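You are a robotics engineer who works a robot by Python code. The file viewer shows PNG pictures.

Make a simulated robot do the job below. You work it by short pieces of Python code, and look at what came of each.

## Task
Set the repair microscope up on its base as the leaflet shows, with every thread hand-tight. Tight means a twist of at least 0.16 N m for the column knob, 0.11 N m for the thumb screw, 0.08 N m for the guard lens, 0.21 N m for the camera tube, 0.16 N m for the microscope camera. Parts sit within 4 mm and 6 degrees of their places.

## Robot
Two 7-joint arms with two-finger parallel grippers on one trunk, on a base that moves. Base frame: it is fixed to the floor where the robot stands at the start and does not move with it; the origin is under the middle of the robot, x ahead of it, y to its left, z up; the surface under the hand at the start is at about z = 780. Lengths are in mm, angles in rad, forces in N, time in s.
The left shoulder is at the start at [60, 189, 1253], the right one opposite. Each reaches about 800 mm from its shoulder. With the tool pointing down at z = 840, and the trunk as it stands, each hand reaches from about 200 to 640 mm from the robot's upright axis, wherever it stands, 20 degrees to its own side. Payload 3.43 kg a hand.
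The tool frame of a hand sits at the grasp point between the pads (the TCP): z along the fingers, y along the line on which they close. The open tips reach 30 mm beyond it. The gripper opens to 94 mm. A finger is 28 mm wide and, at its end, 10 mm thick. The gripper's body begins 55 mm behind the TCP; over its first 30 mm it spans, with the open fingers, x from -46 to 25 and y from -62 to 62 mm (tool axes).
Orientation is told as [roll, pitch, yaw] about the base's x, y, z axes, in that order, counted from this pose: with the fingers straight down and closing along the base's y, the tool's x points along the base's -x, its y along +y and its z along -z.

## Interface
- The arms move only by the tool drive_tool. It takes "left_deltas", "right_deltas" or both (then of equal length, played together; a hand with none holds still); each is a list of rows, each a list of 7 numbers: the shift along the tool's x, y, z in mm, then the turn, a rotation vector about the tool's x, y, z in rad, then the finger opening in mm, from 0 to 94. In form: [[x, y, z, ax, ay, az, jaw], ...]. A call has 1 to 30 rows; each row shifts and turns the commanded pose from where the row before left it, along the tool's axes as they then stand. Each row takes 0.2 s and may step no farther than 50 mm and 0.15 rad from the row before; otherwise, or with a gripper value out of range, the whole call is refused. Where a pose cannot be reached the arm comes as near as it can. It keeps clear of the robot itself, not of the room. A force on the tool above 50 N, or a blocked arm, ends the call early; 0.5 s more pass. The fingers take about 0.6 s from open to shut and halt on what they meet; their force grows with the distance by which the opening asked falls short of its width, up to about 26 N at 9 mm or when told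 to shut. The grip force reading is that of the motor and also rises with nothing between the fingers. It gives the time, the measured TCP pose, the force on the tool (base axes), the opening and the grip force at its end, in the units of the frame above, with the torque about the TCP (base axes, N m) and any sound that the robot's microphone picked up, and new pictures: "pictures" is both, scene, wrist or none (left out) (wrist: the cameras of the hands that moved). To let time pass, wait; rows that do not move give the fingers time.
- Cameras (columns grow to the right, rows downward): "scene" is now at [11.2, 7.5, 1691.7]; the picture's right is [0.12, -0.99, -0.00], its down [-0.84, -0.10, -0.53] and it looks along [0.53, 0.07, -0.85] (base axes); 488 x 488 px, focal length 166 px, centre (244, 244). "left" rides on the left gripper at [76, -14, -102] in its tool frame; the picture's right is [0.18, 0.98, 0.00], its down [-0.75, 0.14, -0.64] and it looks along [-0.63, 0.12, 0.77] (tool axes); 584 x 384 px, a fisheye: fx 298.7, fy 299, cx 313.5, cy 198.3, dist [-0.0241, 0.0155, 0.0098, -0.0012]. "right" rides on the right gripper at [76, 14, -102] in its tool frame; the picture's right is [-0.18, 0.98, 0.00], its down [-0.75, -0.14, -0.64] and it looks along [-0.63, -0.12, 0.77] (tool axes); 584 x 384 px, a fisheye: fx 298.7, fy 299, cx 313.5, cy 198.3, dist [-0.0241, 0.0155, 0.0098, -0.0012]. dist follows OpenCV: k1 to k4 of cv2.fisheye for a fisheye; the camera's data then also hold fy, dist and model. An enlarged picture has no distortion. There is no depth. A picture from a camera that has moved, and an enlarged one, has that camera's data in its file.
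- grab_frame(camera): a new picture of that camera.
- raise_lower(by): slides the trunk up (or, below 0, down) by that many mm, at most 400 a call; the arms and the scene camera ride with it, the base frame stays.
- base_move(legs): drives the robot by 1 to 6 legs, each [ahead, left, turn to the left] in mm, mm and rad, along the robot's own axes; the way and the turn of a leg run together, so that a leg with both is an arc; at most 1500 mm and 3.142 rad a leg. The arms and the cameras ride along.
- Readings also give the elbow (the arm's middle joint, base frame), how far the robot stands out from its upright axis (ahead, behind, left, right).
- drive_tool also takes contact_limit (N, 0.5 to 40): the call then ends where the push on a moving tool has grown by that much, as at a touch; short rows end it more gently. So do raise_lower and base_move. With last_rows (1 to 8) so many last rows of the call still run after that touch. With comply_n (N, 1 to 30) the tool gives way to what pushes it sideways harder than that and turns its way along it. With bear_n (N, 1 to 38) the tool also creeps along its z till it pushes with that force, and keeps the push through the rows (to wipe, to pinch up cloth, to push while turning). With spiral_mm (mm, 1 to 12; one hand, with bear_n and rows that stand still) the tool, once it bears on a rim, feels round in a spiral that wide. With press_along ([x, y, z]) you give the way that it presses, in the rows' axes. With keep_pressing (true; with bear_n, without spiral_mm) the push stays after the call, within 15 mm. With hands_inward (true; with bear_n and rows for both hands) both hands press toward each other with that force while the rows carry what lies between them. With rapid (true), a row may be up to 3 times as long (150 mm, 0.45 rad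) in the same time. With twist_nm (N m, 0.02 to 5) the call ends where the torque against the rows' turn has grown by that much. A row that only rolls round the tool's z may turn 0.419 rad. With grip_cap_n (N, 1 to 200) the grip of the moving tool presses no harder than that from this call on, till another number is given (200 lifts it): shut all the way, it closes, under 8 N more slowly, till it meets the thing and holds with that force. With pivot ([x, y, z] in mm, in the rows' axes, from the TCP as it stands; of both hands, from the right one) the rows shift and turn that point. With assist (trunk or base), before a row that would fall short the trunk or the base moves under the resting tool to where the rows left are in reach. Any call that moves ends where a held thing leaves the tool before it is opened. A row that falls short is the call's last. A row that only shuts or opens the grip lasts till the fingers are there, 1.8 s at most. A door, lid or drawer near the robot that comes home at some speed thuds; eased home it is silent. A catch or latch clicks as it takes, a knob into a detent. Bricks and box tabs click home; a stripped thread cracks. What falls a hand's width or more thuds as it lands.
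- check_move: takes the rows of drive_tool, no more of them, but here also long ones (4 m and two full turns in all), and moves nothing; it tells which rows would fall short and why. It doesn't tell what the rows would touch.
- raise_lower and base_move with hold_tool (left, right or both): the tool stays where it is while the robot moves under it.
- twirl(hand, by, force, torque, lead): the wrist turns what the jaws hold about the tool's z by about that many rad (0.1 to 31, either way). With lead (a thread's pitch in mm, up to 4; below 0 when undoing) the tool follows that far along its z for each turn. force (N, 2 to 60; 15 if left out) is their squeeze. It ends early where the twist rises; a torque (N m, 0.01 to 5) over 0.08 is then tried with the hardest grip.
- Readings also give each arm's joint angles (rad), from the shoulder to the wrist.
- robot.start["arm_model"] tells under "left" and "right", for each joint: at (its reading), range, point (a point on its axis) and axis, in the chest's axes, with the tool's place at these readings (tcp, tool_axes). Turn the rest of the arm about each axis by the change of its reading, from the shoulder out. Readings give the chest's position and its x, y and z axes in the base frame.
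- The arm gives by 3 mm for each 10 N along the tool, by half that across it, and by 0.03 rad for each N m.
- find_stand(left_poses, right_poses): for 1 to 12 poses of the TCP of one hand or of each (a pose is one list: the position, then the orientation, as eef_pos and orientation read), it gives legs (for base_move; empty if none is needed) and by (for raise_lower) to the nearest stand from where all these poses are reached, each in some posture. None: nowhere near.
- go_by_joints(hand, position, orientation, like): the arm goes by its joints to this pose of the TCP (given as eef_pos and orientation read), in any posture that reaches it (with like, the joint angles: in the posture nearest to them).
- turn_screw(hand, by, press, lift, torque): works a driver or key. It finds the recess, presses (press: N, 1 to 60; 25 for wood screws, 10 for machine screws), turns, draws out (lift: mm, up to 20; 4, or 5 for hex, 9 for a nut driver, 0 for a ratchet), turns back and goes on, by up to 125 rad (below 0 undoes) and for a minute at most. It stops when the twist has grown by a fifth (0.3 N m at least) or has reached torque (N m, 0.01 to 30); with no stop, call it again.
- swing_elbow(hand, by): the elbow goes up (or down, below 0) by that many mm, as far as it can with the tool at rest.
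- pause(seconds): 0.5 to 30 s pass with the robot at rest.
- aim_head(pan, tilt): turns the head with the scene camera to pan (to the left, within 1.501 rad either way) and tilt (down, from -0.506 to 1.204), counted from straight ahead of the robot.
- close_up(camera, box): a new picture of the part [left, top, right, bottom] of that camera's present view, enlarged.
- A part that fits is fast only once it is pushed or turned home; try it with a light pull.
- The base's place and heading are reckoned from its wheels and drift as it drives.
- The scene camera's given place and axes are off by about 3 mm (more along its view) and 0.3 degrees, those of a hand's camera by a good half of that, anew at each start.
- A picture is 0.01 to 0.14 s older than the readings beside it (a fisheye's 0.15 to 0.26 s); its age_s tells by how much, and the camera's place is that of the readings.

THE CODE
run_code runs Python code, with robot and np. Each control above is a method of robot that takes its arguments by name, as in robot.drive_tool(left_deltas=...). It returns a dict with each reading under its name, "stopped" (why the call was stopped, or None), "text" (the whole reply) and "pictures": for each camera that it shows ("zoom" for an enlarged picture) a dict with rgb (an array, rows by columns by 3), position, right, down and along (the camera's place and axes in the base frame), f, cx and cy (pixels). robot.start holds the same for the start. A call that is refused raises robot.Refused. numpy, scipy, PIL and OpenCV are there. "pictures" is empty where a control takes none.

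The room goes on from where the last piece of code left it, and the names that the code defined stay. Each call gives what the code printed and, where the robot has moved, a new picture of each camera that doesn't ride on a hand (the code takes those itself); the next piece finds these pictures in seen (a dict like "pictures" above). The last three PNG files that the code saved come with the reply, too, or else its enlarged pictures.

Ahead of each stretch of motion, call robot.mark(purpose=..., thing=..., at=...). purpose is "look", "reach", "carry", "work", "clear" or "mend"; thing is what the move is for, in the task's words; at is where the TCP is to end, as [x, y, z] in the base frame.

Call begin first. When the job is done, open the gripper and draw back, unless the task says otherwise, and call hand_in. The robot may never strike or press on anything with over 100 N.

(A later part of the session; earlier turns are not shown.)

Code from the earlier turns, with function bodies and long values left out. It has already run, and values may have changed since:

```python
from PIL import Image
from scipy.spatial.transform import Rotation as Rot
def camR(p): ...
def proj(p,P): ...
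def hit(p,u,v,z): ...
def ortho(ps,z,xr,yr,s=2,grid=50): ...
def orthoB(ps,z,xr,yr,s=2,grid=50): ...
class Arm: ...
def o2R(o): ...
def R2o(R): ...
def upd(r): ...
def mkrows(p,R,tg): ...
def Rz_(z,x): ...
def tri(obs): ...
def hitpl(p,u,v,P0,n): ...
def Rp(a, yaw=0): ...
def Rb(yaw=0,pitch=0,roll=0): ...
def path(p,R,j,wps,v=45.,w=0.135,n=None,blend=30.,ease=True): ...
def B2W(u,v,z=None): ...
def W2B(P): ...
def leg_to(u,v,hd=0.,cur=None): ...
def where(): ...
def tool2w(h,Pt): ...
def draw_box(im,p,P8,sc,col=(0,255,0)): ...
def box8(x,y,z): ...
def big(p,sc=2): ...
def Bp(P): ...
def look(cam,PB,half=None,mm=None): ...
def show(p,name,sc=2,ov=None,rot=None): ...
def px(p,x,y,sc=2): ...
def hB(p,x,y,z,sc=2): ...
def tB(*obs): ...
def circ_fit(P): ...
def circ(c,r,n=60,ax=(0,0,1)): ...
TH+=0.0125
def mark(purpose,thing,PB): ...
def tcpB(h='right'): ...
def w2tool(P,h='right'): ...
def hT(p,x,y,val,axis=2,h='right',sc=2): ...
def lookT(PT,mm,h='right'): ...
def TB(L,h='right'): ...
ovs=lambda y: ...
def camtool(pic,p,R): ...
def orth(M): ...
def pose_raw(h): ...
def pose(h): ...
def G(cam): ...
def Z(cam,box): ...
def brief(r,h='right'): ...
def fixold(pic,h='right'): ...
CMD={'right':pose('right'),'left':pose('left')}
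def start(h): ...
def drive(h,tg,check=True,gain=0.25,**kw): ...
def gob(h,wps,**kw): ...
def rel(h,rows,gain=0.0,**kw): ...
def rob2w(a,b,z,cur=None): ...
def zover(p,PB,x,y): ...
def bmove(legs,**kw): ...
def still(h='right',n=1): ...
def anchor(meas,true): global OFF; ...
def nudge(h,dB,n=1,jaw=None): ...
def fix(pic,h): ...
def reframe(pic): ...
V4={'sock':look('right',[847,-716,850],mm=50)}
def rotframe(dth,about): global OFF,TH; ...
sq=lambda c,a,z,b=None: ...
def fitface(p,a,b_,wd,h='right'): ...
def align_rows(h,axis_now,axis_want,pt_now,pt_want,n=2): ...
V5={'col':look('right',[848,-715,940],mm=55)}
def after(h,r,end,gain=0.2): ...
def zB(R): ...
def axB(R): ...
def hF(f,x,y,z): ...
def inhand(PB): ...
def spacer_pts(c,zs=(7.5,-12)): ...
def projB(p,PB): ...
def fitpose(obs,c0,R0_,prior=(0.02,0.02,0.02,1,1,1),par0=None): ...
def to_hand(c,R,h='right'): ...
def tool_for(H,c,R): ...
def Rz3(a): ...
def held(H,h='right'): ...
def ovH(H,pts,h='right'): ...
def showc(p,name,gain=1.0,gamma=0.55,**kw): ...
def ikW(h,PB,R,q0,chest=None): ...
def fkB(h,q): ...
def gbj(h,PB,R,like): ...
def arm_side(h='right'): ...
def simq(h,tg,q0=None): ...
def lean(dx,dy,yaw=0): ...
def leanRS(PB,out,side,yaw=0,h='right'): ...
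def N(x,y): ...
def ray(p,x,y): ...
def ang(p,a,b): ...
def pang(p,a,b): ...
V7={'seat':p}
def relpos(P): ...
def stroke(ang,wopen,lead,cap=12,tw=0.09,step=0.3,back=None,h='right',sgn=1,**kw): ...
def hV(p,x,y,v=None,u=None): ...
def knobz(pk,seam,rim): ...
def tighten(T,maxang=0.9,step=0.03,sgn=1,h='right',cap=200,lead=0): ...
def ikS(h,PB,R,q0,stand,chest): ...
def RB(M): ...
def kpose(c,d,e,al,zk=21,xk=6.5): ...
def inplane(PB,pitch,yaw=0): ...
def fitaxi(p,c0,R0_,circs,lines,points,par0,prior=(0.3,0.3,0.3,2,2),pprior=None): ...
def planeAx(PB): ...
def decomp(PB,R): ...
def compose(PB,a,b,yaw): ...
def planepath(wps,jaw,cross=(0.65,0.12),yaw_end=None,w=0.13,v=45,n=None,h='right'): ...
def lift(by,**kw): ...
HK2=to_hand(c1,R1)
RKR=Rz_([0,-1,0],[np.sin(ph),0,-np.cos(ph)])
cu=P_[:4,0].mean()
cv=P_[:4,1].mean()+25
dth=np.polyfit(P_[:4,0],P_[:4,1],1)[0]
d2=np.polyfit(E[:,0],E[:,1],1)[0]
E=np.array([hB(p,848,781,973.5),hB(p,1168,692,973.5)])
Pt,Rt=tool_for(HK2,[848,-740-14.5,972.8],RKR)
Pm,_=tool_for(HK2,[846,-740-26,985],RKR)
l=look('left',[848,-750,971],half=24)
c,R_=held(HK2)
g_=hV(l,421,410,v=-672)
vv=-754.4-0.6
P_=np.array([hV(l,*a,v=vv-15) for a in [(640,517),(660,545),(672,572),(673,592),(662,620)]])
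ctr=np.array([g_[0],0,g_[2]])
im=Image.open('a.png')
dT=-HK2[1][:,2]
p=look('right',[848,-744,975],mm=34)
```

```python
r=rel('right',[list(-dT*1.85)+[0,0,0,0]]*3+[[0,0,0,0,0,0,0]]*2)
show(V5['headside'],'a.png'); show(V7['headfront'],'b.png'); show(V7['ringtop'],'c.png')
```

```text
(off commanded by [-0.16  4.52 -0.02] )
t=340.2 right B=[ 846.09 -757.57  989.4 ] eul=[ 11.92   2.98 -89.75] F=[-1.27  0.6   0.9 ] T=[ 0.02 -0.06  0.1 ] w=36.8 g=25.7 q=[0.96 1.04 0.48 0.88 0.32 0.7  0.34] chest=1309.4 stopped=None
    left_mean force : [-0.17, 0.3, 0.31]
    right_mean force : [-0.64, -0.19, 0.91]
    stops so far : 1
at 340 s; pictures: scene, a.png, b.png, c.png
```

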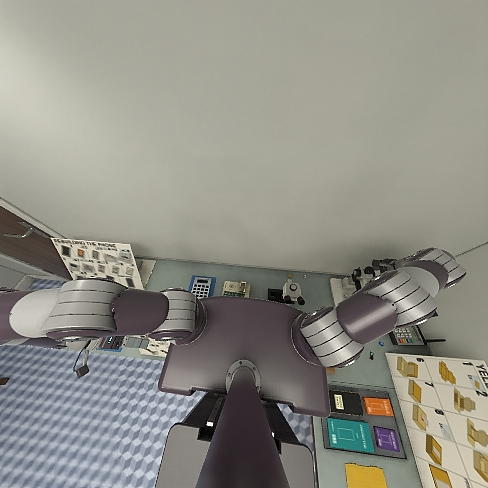

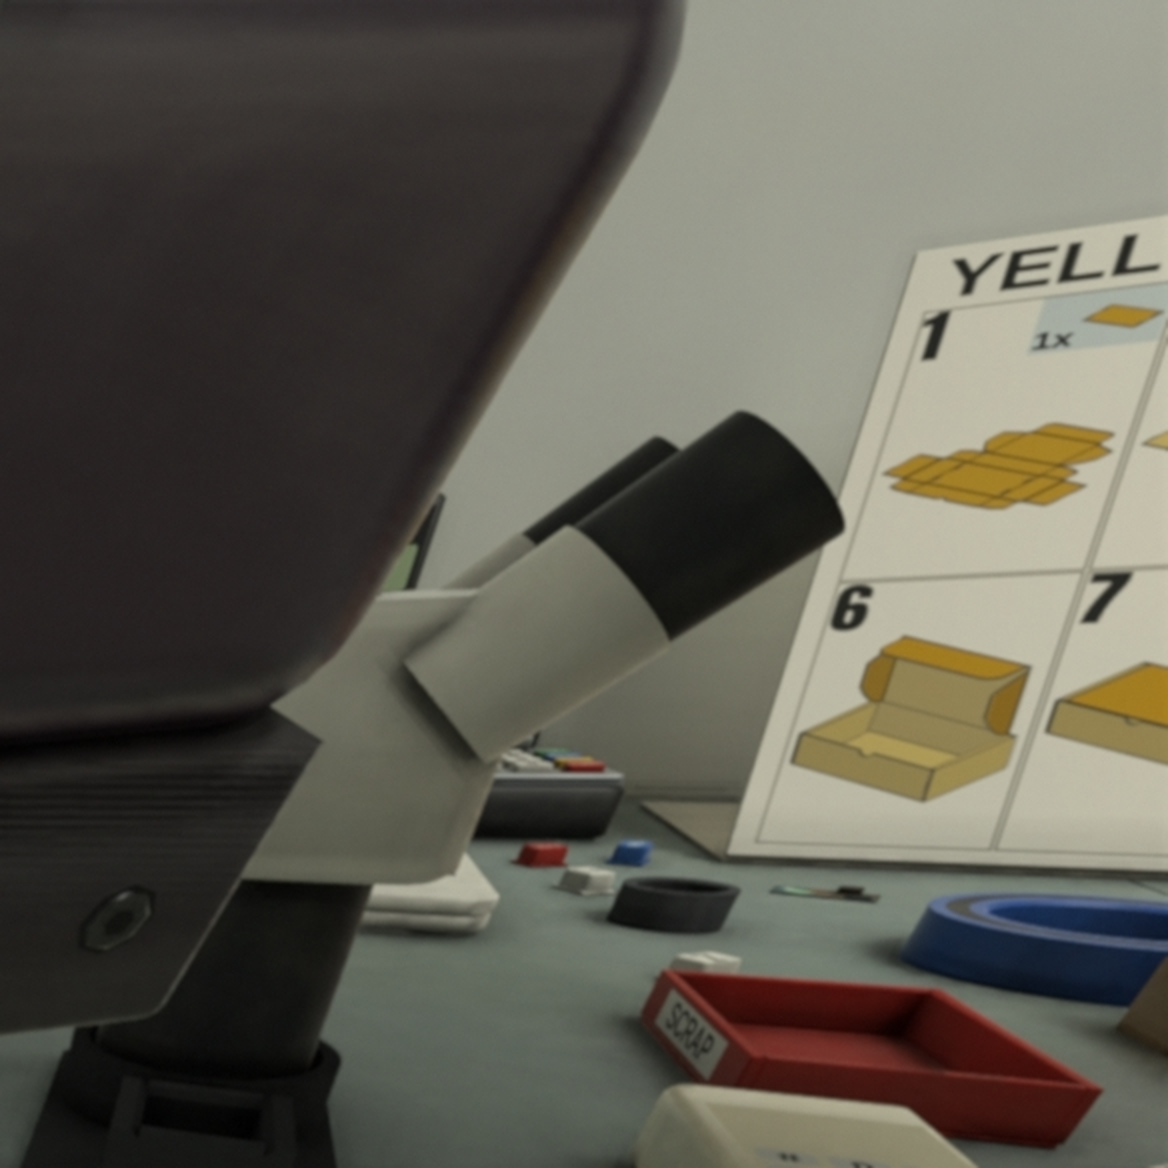

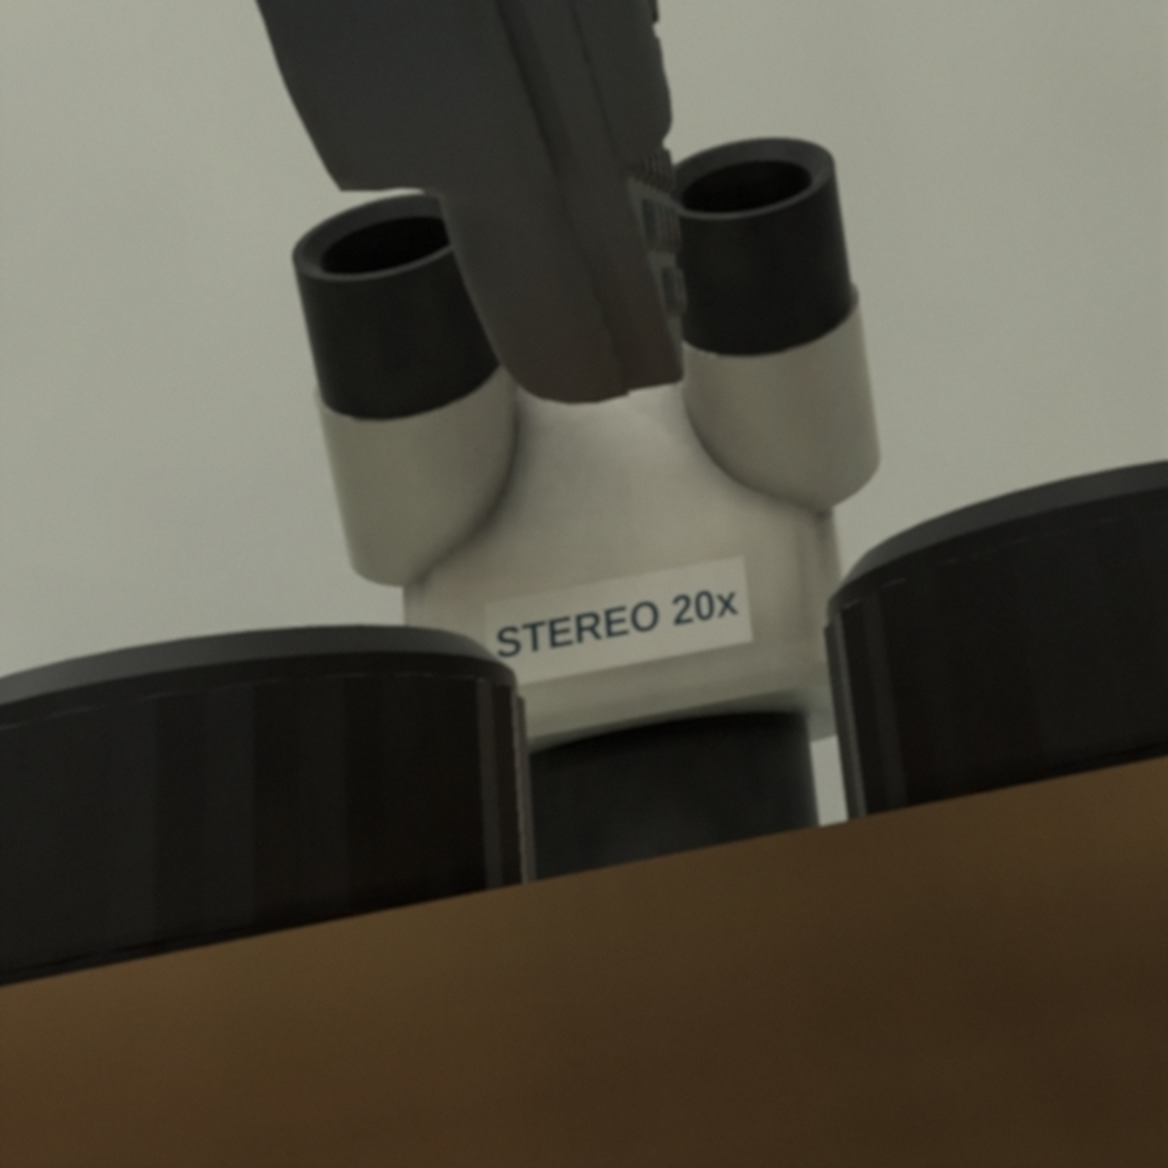

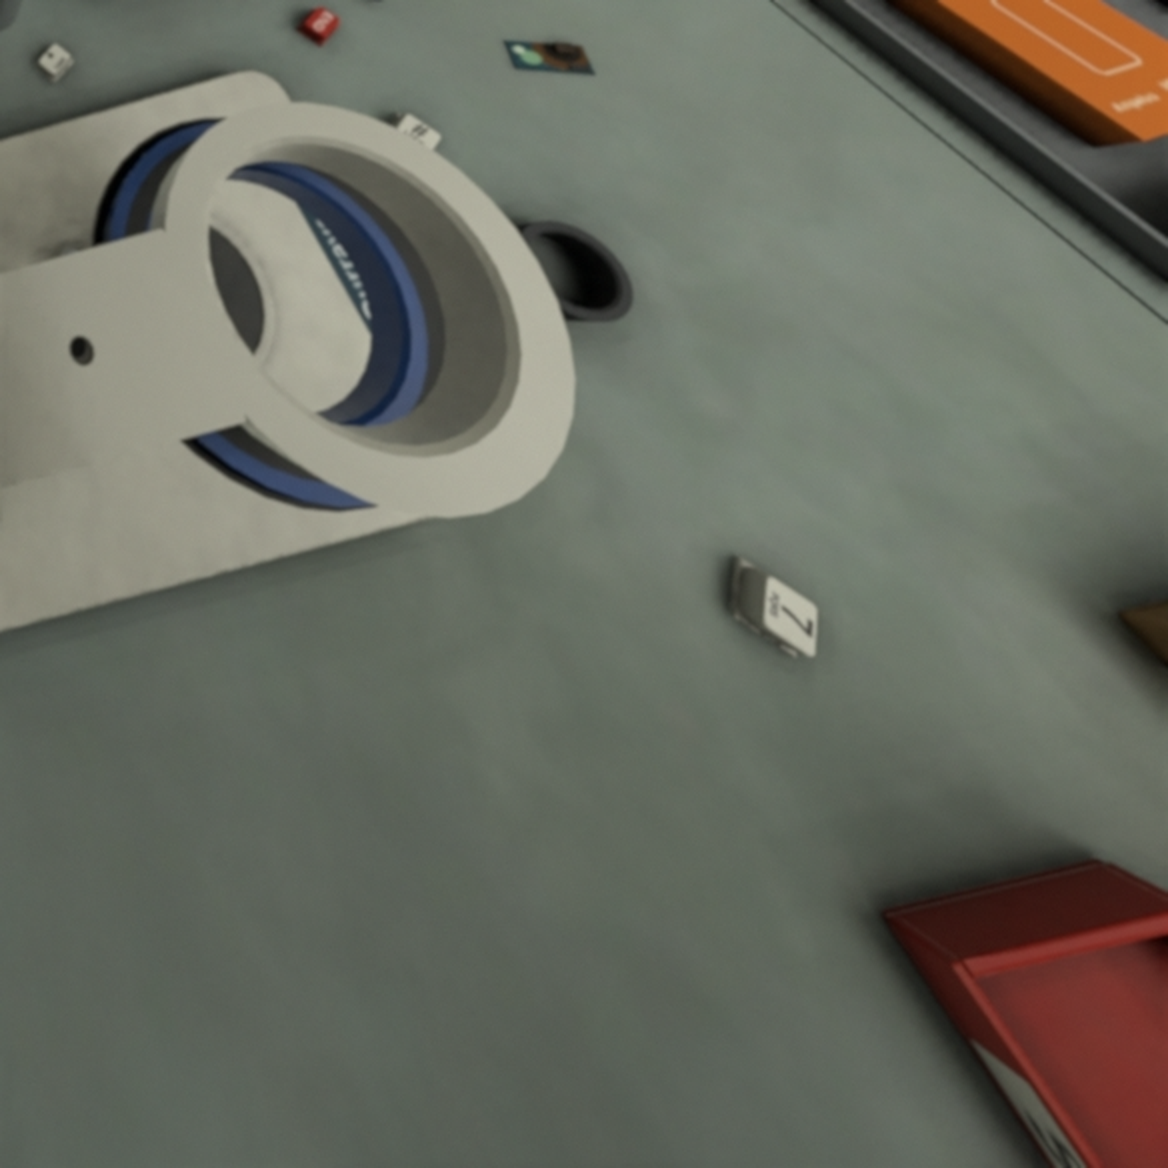

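```python
CMD['right']=pose('right')
r=rel('right',[list(-dT*0.8)+[0,0,0,0]]*2+[[0,0,0,0,0,0,0]]*2)
Fv=Rot.from_euler('z',-TH).apply(r['right_mean force'])[1]; print('pull',Fv)
if Fv>1.2:
    mark('clear','focus knob',[820,-770,1070])
    r=rel('right',[[0,0,0,0,0,0,50]]); CMD['right']=pose('right')
    t0=tcpB(); R_=CMD['right'][1]
    wps=[(t0+[-3,-10,16],R_,50),(t0+[-15,-10,75],R_,56),([785,-690,1100],lean(0.08,0,-0.9),75),([765,-500,1050],Rb(-0.15),94),([752,-440,1010],Rb(0),94)]
    tg=path(*CMD['right'],50,[(Bp(a[0]),a[1],a[2]) for a in wps],blend=25); print(simq('right',tg)[::2])
```

```text
t=341.1 right B=[ 846.13 -758.02  989.2 ] eul=[ 11.92   3.09 -89.7 ] F=[-0.29  3.97  1.5 ] T=[ 0.1  -0.02  0.16] w=36.8 g=25.8 q=[0.97 1.05 0.47 0.87 0.32 0.71 0.34] chest=1309.4 stopped=None
    left_mean force : [-0.02, 0.07, 0.42]
    right_mean force : [-1.5, 3.28, 1.42]
    stops so far : 1
pull 3.599916031034663
t=342.1 right B=[ 846.3  -759.26  988.6 ] eul=[ 11.92   3.15 -89.41] F=[-0.53  0.85  0.4 ] T=[ 0.01 -0.03 -0.01] w=50.5 g=0.1 q=[0.97 1.05 0.47 0.87 0.32 0.71 0.34] chest=1310.9 stopped=None
    left_mean force : [0.14, -0.17, 0.15]
    right_mean force : [-0.3, 0.51, 0.6]
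    stops so far : 1
[[ 0.98  1.03  0.45  0.87  0.3   0.76  0.34  0.  ]
 [ 0.99  0.81  0.49  1.01  0.27  0.79  0.27  0.  ]
 [ 0.97  0.65  0.58  1.16  0.21  0.72  0.08  0.  ]
 [ 0.94  0.49  0.65  1.3   0.13  0.65 -0.1   0.  ]
 [ 0.87  0.35  0.75  1.47  0.1   0.54 -0.26  0.  ]
 [ 0.75  0.24  0.85  1.63  0.07  0.41 -0.38  0.01]
 [ 0.59  0.17  0.94  1.75  0.02  0.28 -0.43  0.01]
 [ 0.41  0.18  1.05  1.81 -0.    0.11 -0.41  0.01]]
at 342 s; pictures: scene
```

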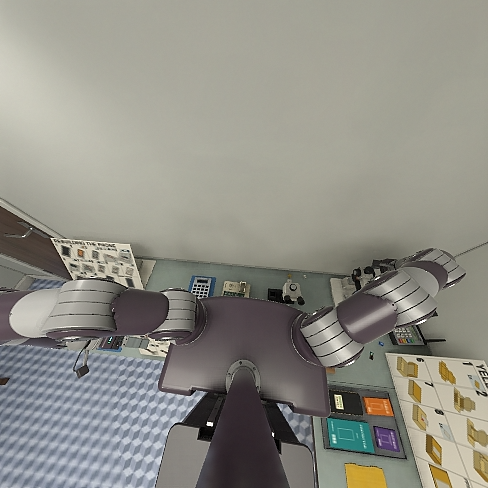

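```python
mark('reach','head',[760,-374,905])
wps[-2]=([770,-500,1060],Rb(-0.15),94); wps[-1]=([762,-376,1005],Rb(0),94)
r=gob('right',wps,blend=25)
p=G('right'); show(p,'a.png')
p=look('right',[735,-374,925],mm=80); V7['hd']=p; show(p,'b.png',ov=[circ([760.7,-374,932],13),[[687,-342.5,937]],[[686.5,-405,937]]])
try:
    l=look('left',[760,-374,880],mm=110); V7['hdl']=l; showc(l,'c.png',gamma=0.75)
except Exception as e: print(e)
```

```text
(off commanded by [ 3.52 -1.62 -2.02] )
t=346.6 right B=[ 765.4  -377.39 1002.8 ] eul=[-0.46  0.11 -0.26] F=[-0.02  0.22  0.7 ] T=[0.01 0.01 0.02] w=93.8 g=0.0 q=[ 0.11  0.17  1.14  1.77 -0.13  0.07  0.  ] chest=1311.5 stopped=None
    stops so far : 1
at 347 s; pictures: scene, a.png, b.png, c.png
```

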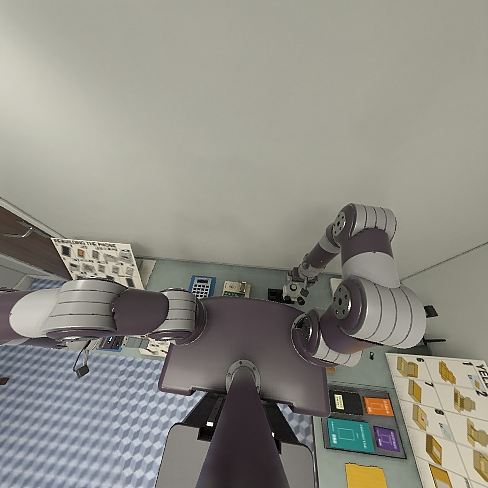

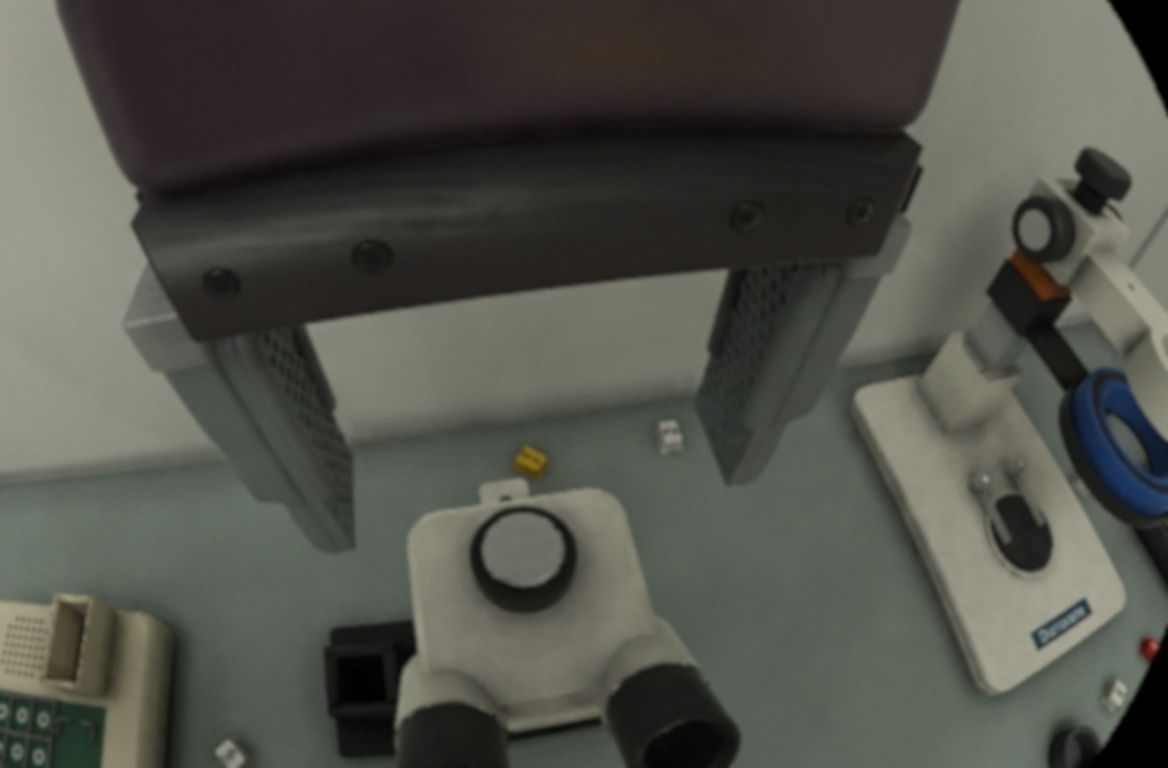

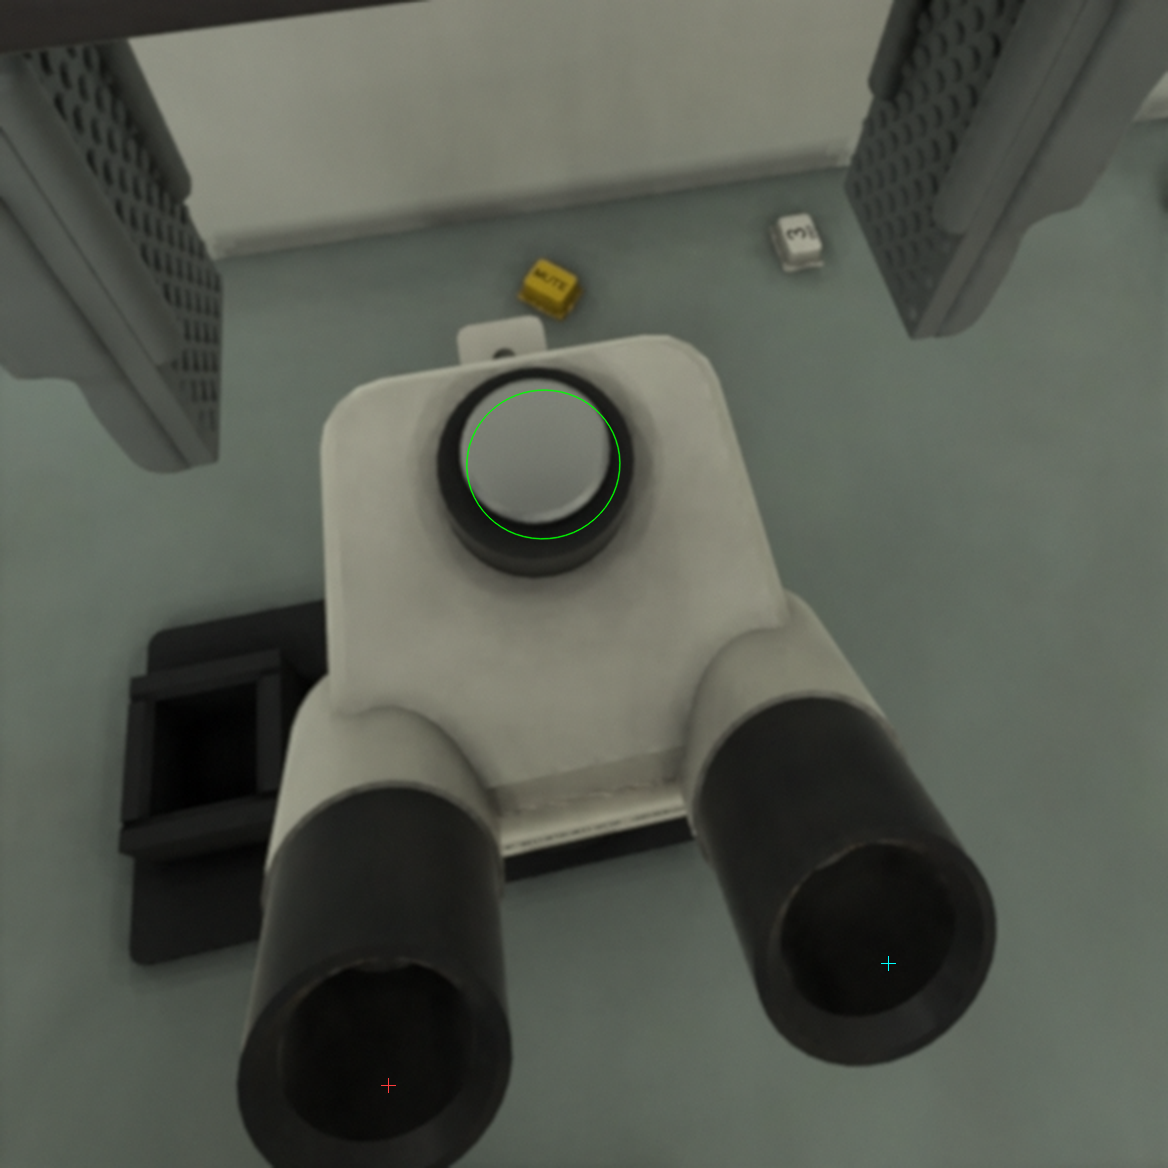

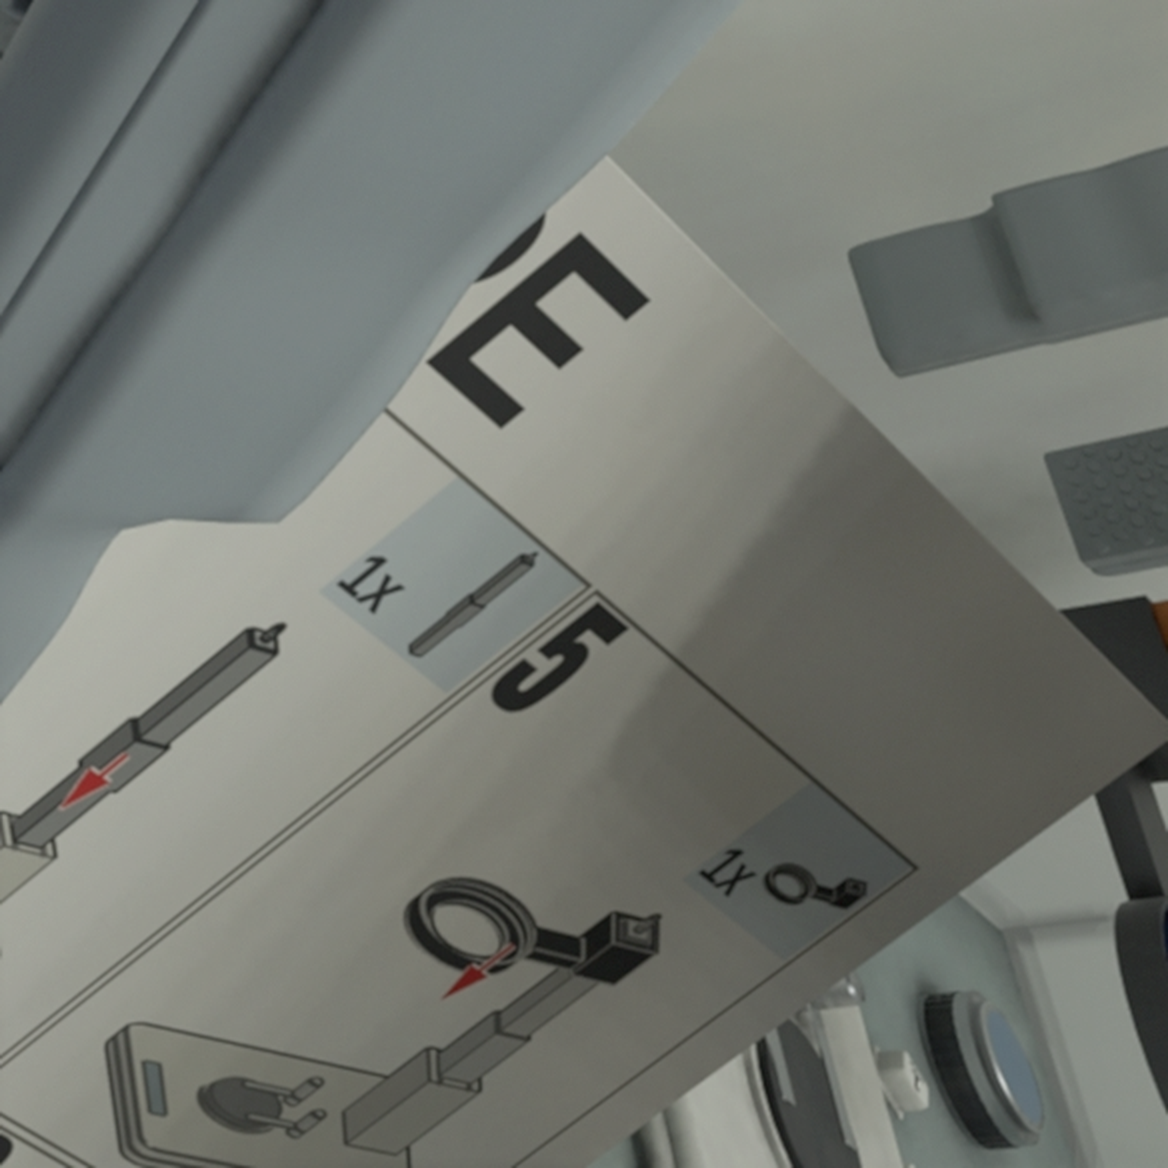

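```python
print('left tcp',tcpB('left'))
hs=reframe(V5['headside']); print(W2B(hs['position']))
for nm,a,vv in (('black top tip',(741,411),-342.5),('black low tip',(845,525),-342.5),('white top',(571,526),-342.5),('white low',(670,640),-342.5),('white base top',(405,665),-335),('white base low',(487,762),-342.5),
   ('body top',(385,600),-343),('body bottom',(250,880),-341),('body bottom front',(450,878),-341),('body front',(495,765),-345),('barrel front top',(372,886),-368),('barrel front low',(318,1065),-368),('barrel rear low',(100,1030),-374)):
    print(nm,hV(hs,*a,v=vv))
p=V7['hd']
print('port',circ_fit([hB(p,*a,932) for a in [(461,452),(483,400),(536,379),(588,398),(611,450),(590,503),(536,524),(483,503)]]))
for z in (912,916,920): 
    print(z,'port base',circ_fit([hB(p,*a,z) for a in [(452,535),(480,562),(534,577),(585,562),(620,520)]]),'sides',[np.round(hB(p,*a,z-3)[:2],1) for a in [(321,450),(328,670),(715,375),(783,588)]],'rear',[np.round(hB(p,*a,z-2)[:2],1) for a in [(380,380),(640,337)]])
print('tab',hB(p,504,358,861.5),hB(p,470,325,861.5),hB(p,530,316,861.5))
show(reframe(V4['head2']),'a.png'); show(reframe(V4['head']),'b.png')
```

```text
left tcp [ 463.82  258.43 1034.74]
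[776.83  28.27 927.75]
black top tip [ 699.12 -342.5   946.36]
black low tip [ 676.67 -342.5   925.62]
white top [ 718.35 -342.5   928.8 ]
white low [ 694.82 -342.5   906.42]
white base top [ 739.54 -335.    903.57]
white base low [ 717.25 -342.5   882.19]
body top [ 746.49 -343.    916.66]
body bottom [ 756.36 -341.    853.47]
body bottom front [ 716.06 -341.    856.15]
body front [ 715.18 -345.    881.24]
barrel front top [ 727.19 -368.    847.97]
barrel front low [ 725.   -368.    797.01]
barrel rear low [ 782.35 -374.    798.55]
port (array([ 763.16, -373.19]), np.float64(12.908164595006163), np.float64(0.16750277322953444))
912 port base (array([ 765.93, -372.79]), np.float64(17.864495517525473), np.float64(0.1046699157742168)) sides [array([ 780.2, -333.5]), array([ 740.8, -333.1]), array([ 781.4, -412.9]), array([ 739.1, -413.4])] rear [array([ 792.3, -345.9]), array([ 792.1, -399.7])]
916 port base (array([ 764.36, -372.59]), np.float64(17.495163905468367), np.float64(0.10250596389205668)) sides [array([ 778.3, -334.1]), array([ 739.8, -333.7]), array([ 779.5, -411.9]), array([ 738.1, -412.4])] rear [array([ 790.2, -346.3]), array([ 790., -399.])]
920 port base (array([ 762.79, -372.39]), np.float64(17.12583229341084), np.float64(0.10034201201300874)) sides [array([ 776.5, -334.7]), array([ 738.7, -334.3]), array([ 777.7, -410.9]), array([ 737.1, -411.4])] rear [array([ 788.1, -346.6]), array([ 787.9, -398.2])]
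tab [ 817.95 -373.18  861.5 ] [ 828.99 -365.87  861.5 ] [ 828.74 -381.73  861.5 ]
at 347 s; pictures: a.png, b.png
```

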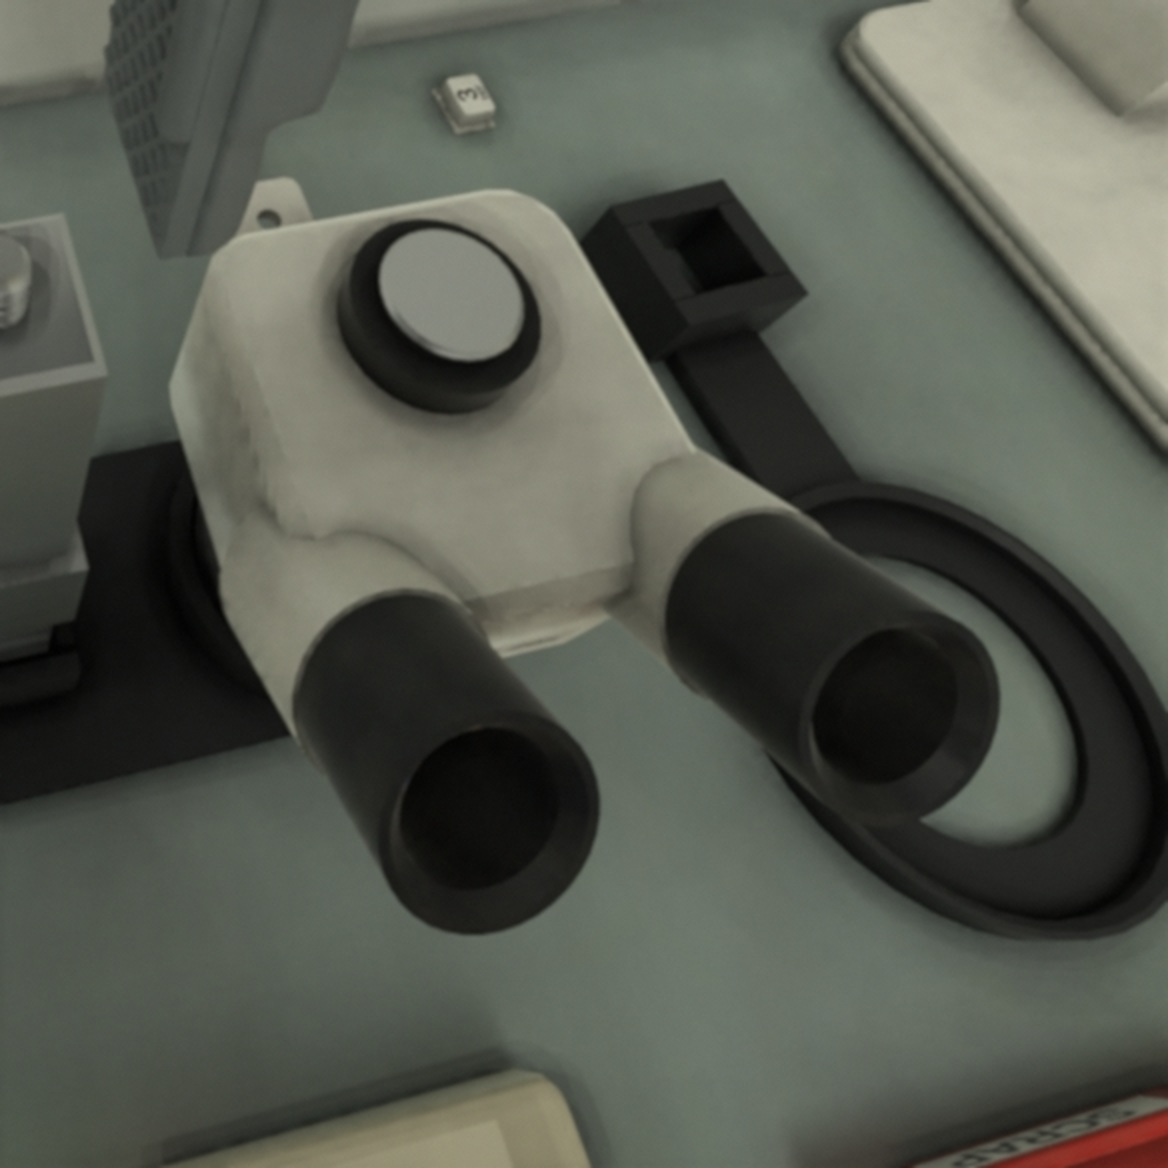

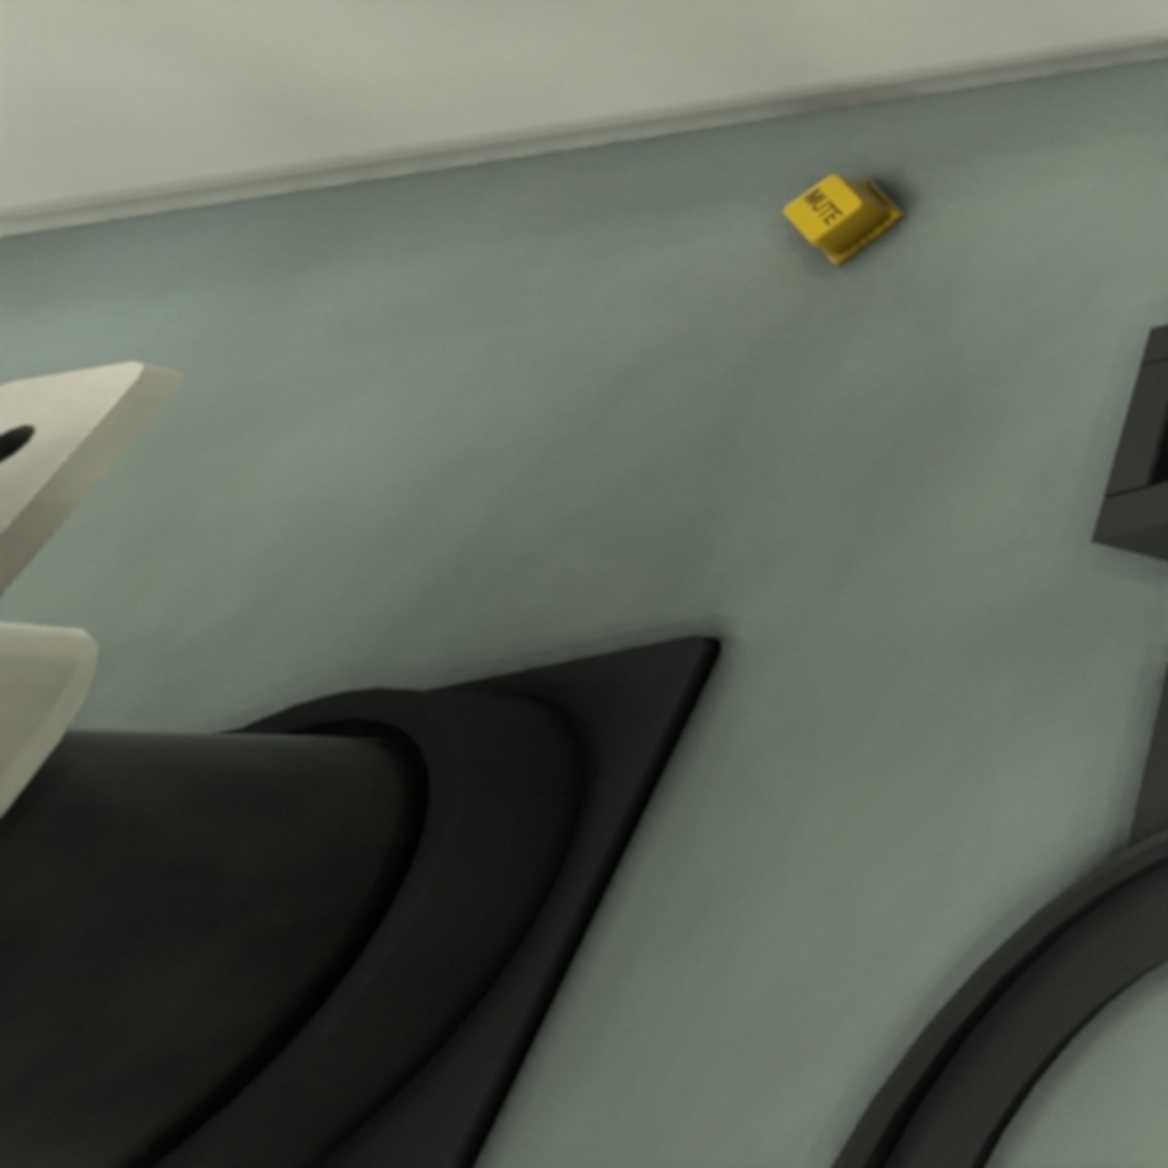

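```python
CMD['right']=(Bp([763.5,-376.6,1004]),CMD['right'][1])
r=gob('right',[([763,-373.2,965],Rb(),94),([763,-373.2,948],Rb(),94)],v=25)
p=look('right',[750,-374,918],mm=62); V7['hd2']=p
show(p,'b.png',ov=[circ([763.2,-373.2,932],12.9),TB([[14,47,30],[-14,47,30]]),TB([[14,-47,30],[-14,-47,30]])])
print('port',hB(p,584,584,932))
```

```text
t=348.0 right B=[ 766.26 -373.76  945.3 ] eul=[-0.   -0.17 -0.26] F=[-0.4  -0.49  0.  ] T=[ 0.01  0.04 -0.01] w=93.8 g=0.0 q=[ 0.1   0.31  1.29  1.54 -0.2  -0.    0.08] chest=1311.5 stopped=None
    stops so far : 1
port [ 733.77 -372.48  932.  ]
at 348 s; pictures: scene, b.png
```

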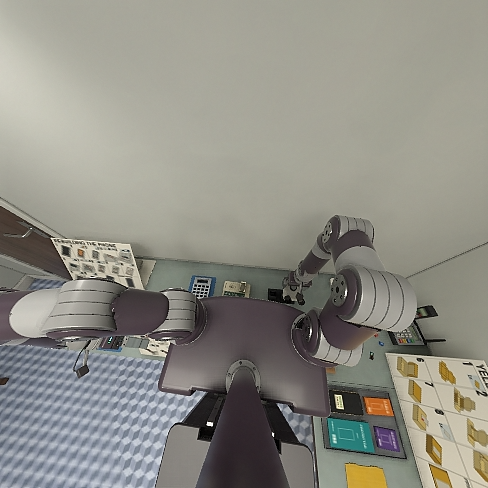

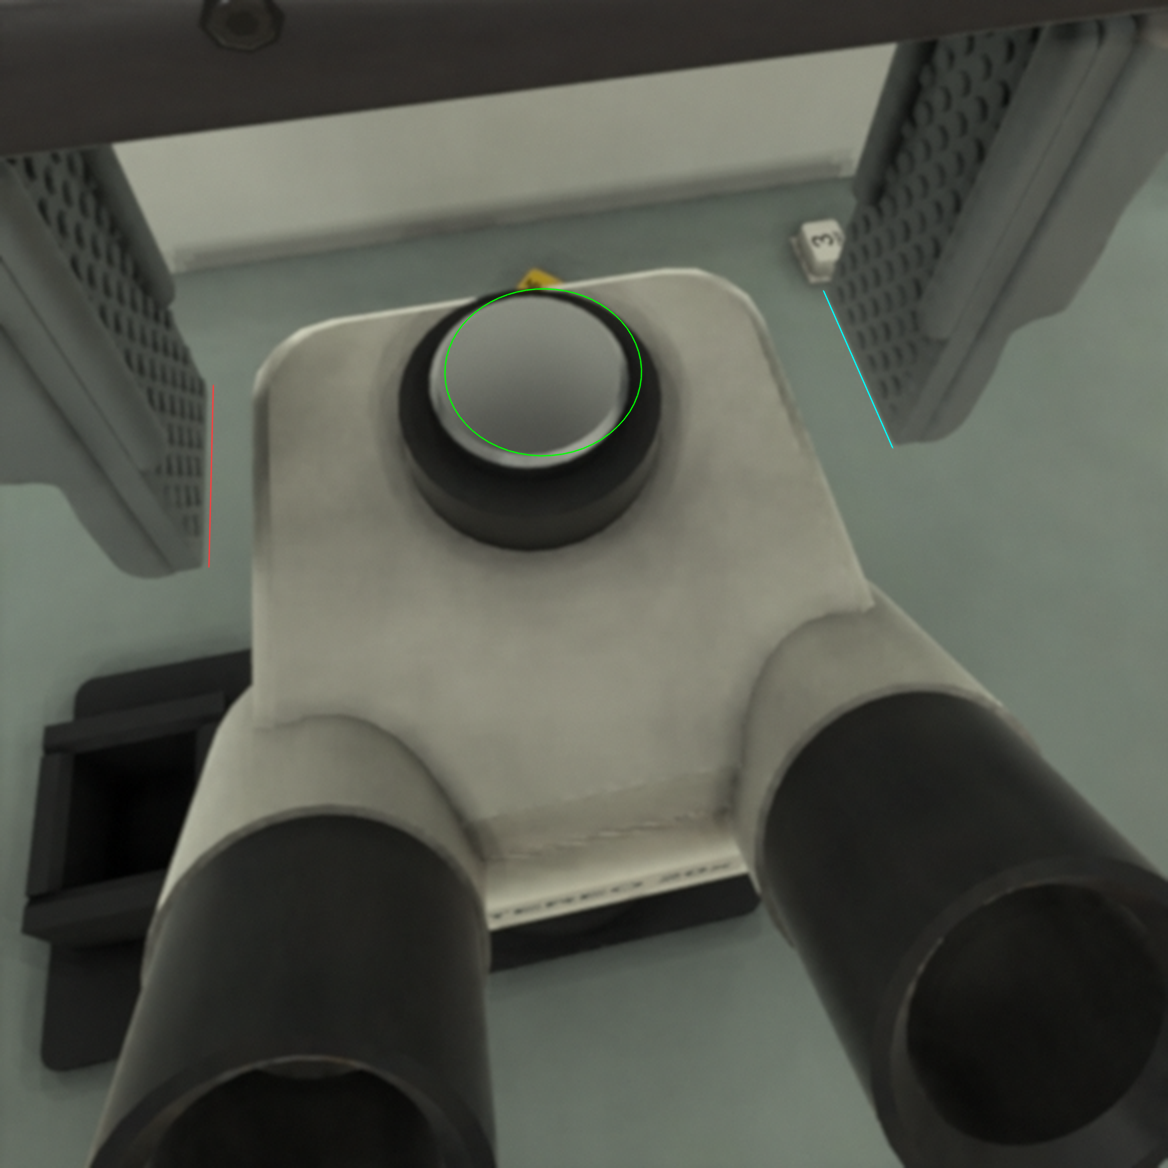

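```python
pc=hB(p,529,381,932); t0=tcpB(); print(pc,t0)
print([np.round(hB(p,*a,915)[:2],1) for a in [(253,400),(252,680),(765,325),(866,580)]])
d=pc-t0; d[2]=0; d[0]-=0.5
r=rel('right',nudge('right',[d[0]/2,d[1]/2,-8],n=1)+nudge('right',[d[0]/2,d[1]/2,-16],n=1)+nudge('right',[0,0,-16],n=1,jaw=90)+nudge('right',[0,0,-9],n=1,jaw=88)+nudge('right',[0,0,-2],n=1,jaw=88))
r=rel('right',[[0,0,0,0,0,0,0]])
p=G('right'); V7['hd3']=p; show(p,'a.png')
HH=to_hand(np.array([tcpB()[0]+0.5-7,tcpB()[1],855.]),np.eye(3)); print(HH)
```

```text
[ 761.48 -370.99  932.  ] [ 764.7  -373.69  946.71]
[array([ 776.4, -332.1]), array([ 736.1, -331.7]), array([ 775.2, -410.3]), array([ 733.9, -410.5])]
t=349.3 right B=[ 760.75 -371.1   894.8 ] eul=[-0.17  0.17 -0.26] F=[0.24 0.34 0.2 ] T=[0.01 0.02 0.  ] w=87.9 g=0.1 q=[ 0.09  0.41  1.51  1.22 -0.19  0.01  0.08] chest=1311.5 stopped=None
    stops so far : 1
t=350.5 right B=[ 761.1  -371.02  895.3 ] eul=[ 0.   -0.11 -0.26] F=[0.32 1.38 3.9 ] T=[ 0.44 -0.03 -0.03] w=80.3 g=26.1 q=[ 0.09  0.4   1.52  1.22 -0.19  0.    0.08] chest=1311.6 stopped=None
    left_mean force : [-0.09, -0.1, -0.02]
    right_mean force : [0.47, -1.32, 1.46]
    stops so far : 1
(array([ 6.56,  0.01, 41.35]), array([[-1.,  0., -0.],
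       [ 0.,  1., -0.],
       [ 0., -0., -1.]]))
at 350 s; pictures: scene, a.png
```

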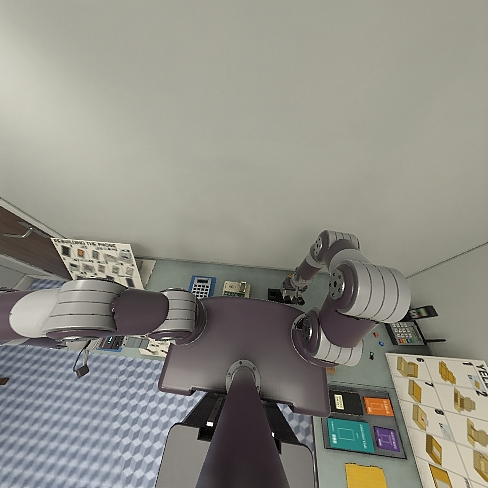

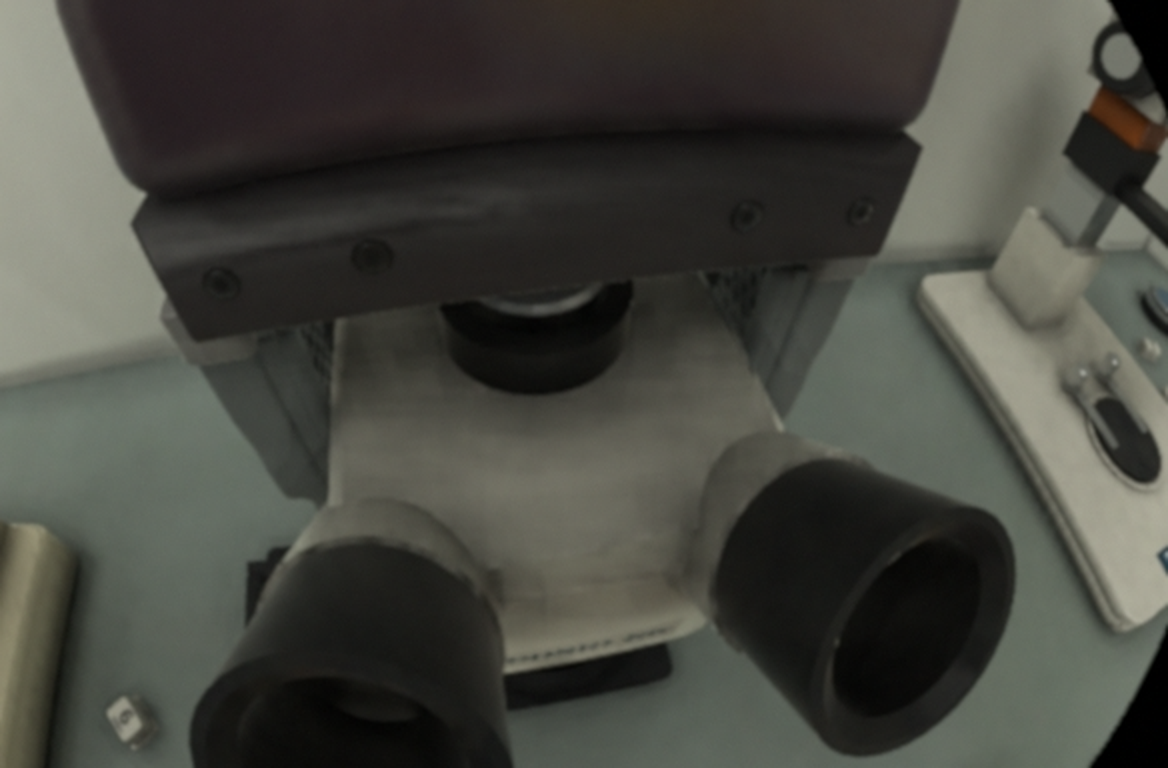

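```python
mark('carry','head',[739.5,-715,1015])
t0=tcpB()
r=gob('right',[(t0+[0,0,45],Rb(),0)],n=4)
w=-r['right_contact_force'][2]
if w<15 and abs(r['right_width']-80.3)<1:
    r=gob('right',[(t0+[-2,-10,150],Rb(),0),([745,-560,1122],Rb(),0),([739.5,-715,1118],Rb(),0)],blend=50)
    p=G('right'); V7['hd4']=p; show(p,'a.png',ov=[sq((848,-715),25,991.3),circ([733,-715,922.7],46),[[643,-632,798],[885,-632,798]],[[643,-798,798],[885,-798,798]]])
    l=look('left',[745,-715,1010],mm=100); V7['hdl']=l; showc(l,'b.png',gamma=0.7)
    s=look('scene',[733,-715,990],mm=100); showc(s,'c.png',gamma=0.7)
```

```text
t=351.8 right B=[ 761.87 -371.53  940.1 ] eul=[-0.06 -0.23 -0.32] F=[ 0.52  1.08 -7.6 ] T=[ 0.01 -0.09  0.  ] w=80.3 g=25.7 q=[ 0.09  0.27  1.39  1.47 -0.17  0.01  0.06] chest=1310.6 stopped=None
    stops so far : 1
t=355.5 right B=[ 740.36 -714.62 1119.8 ] eul=[-0.11  0.17 -0.14] F=[-0.04 -0.09 -7.6 ] T=[ 0.02 -0.11  0.01] w=80.3 g=26.2 q=[ 1.02  0.44  0.62  1.38 -0.    0.71 -1.04] chest=1314.5 stopped=None
    stops so far : 1
at 356 s; pictures: scene, a.png, b.png, c.png
```

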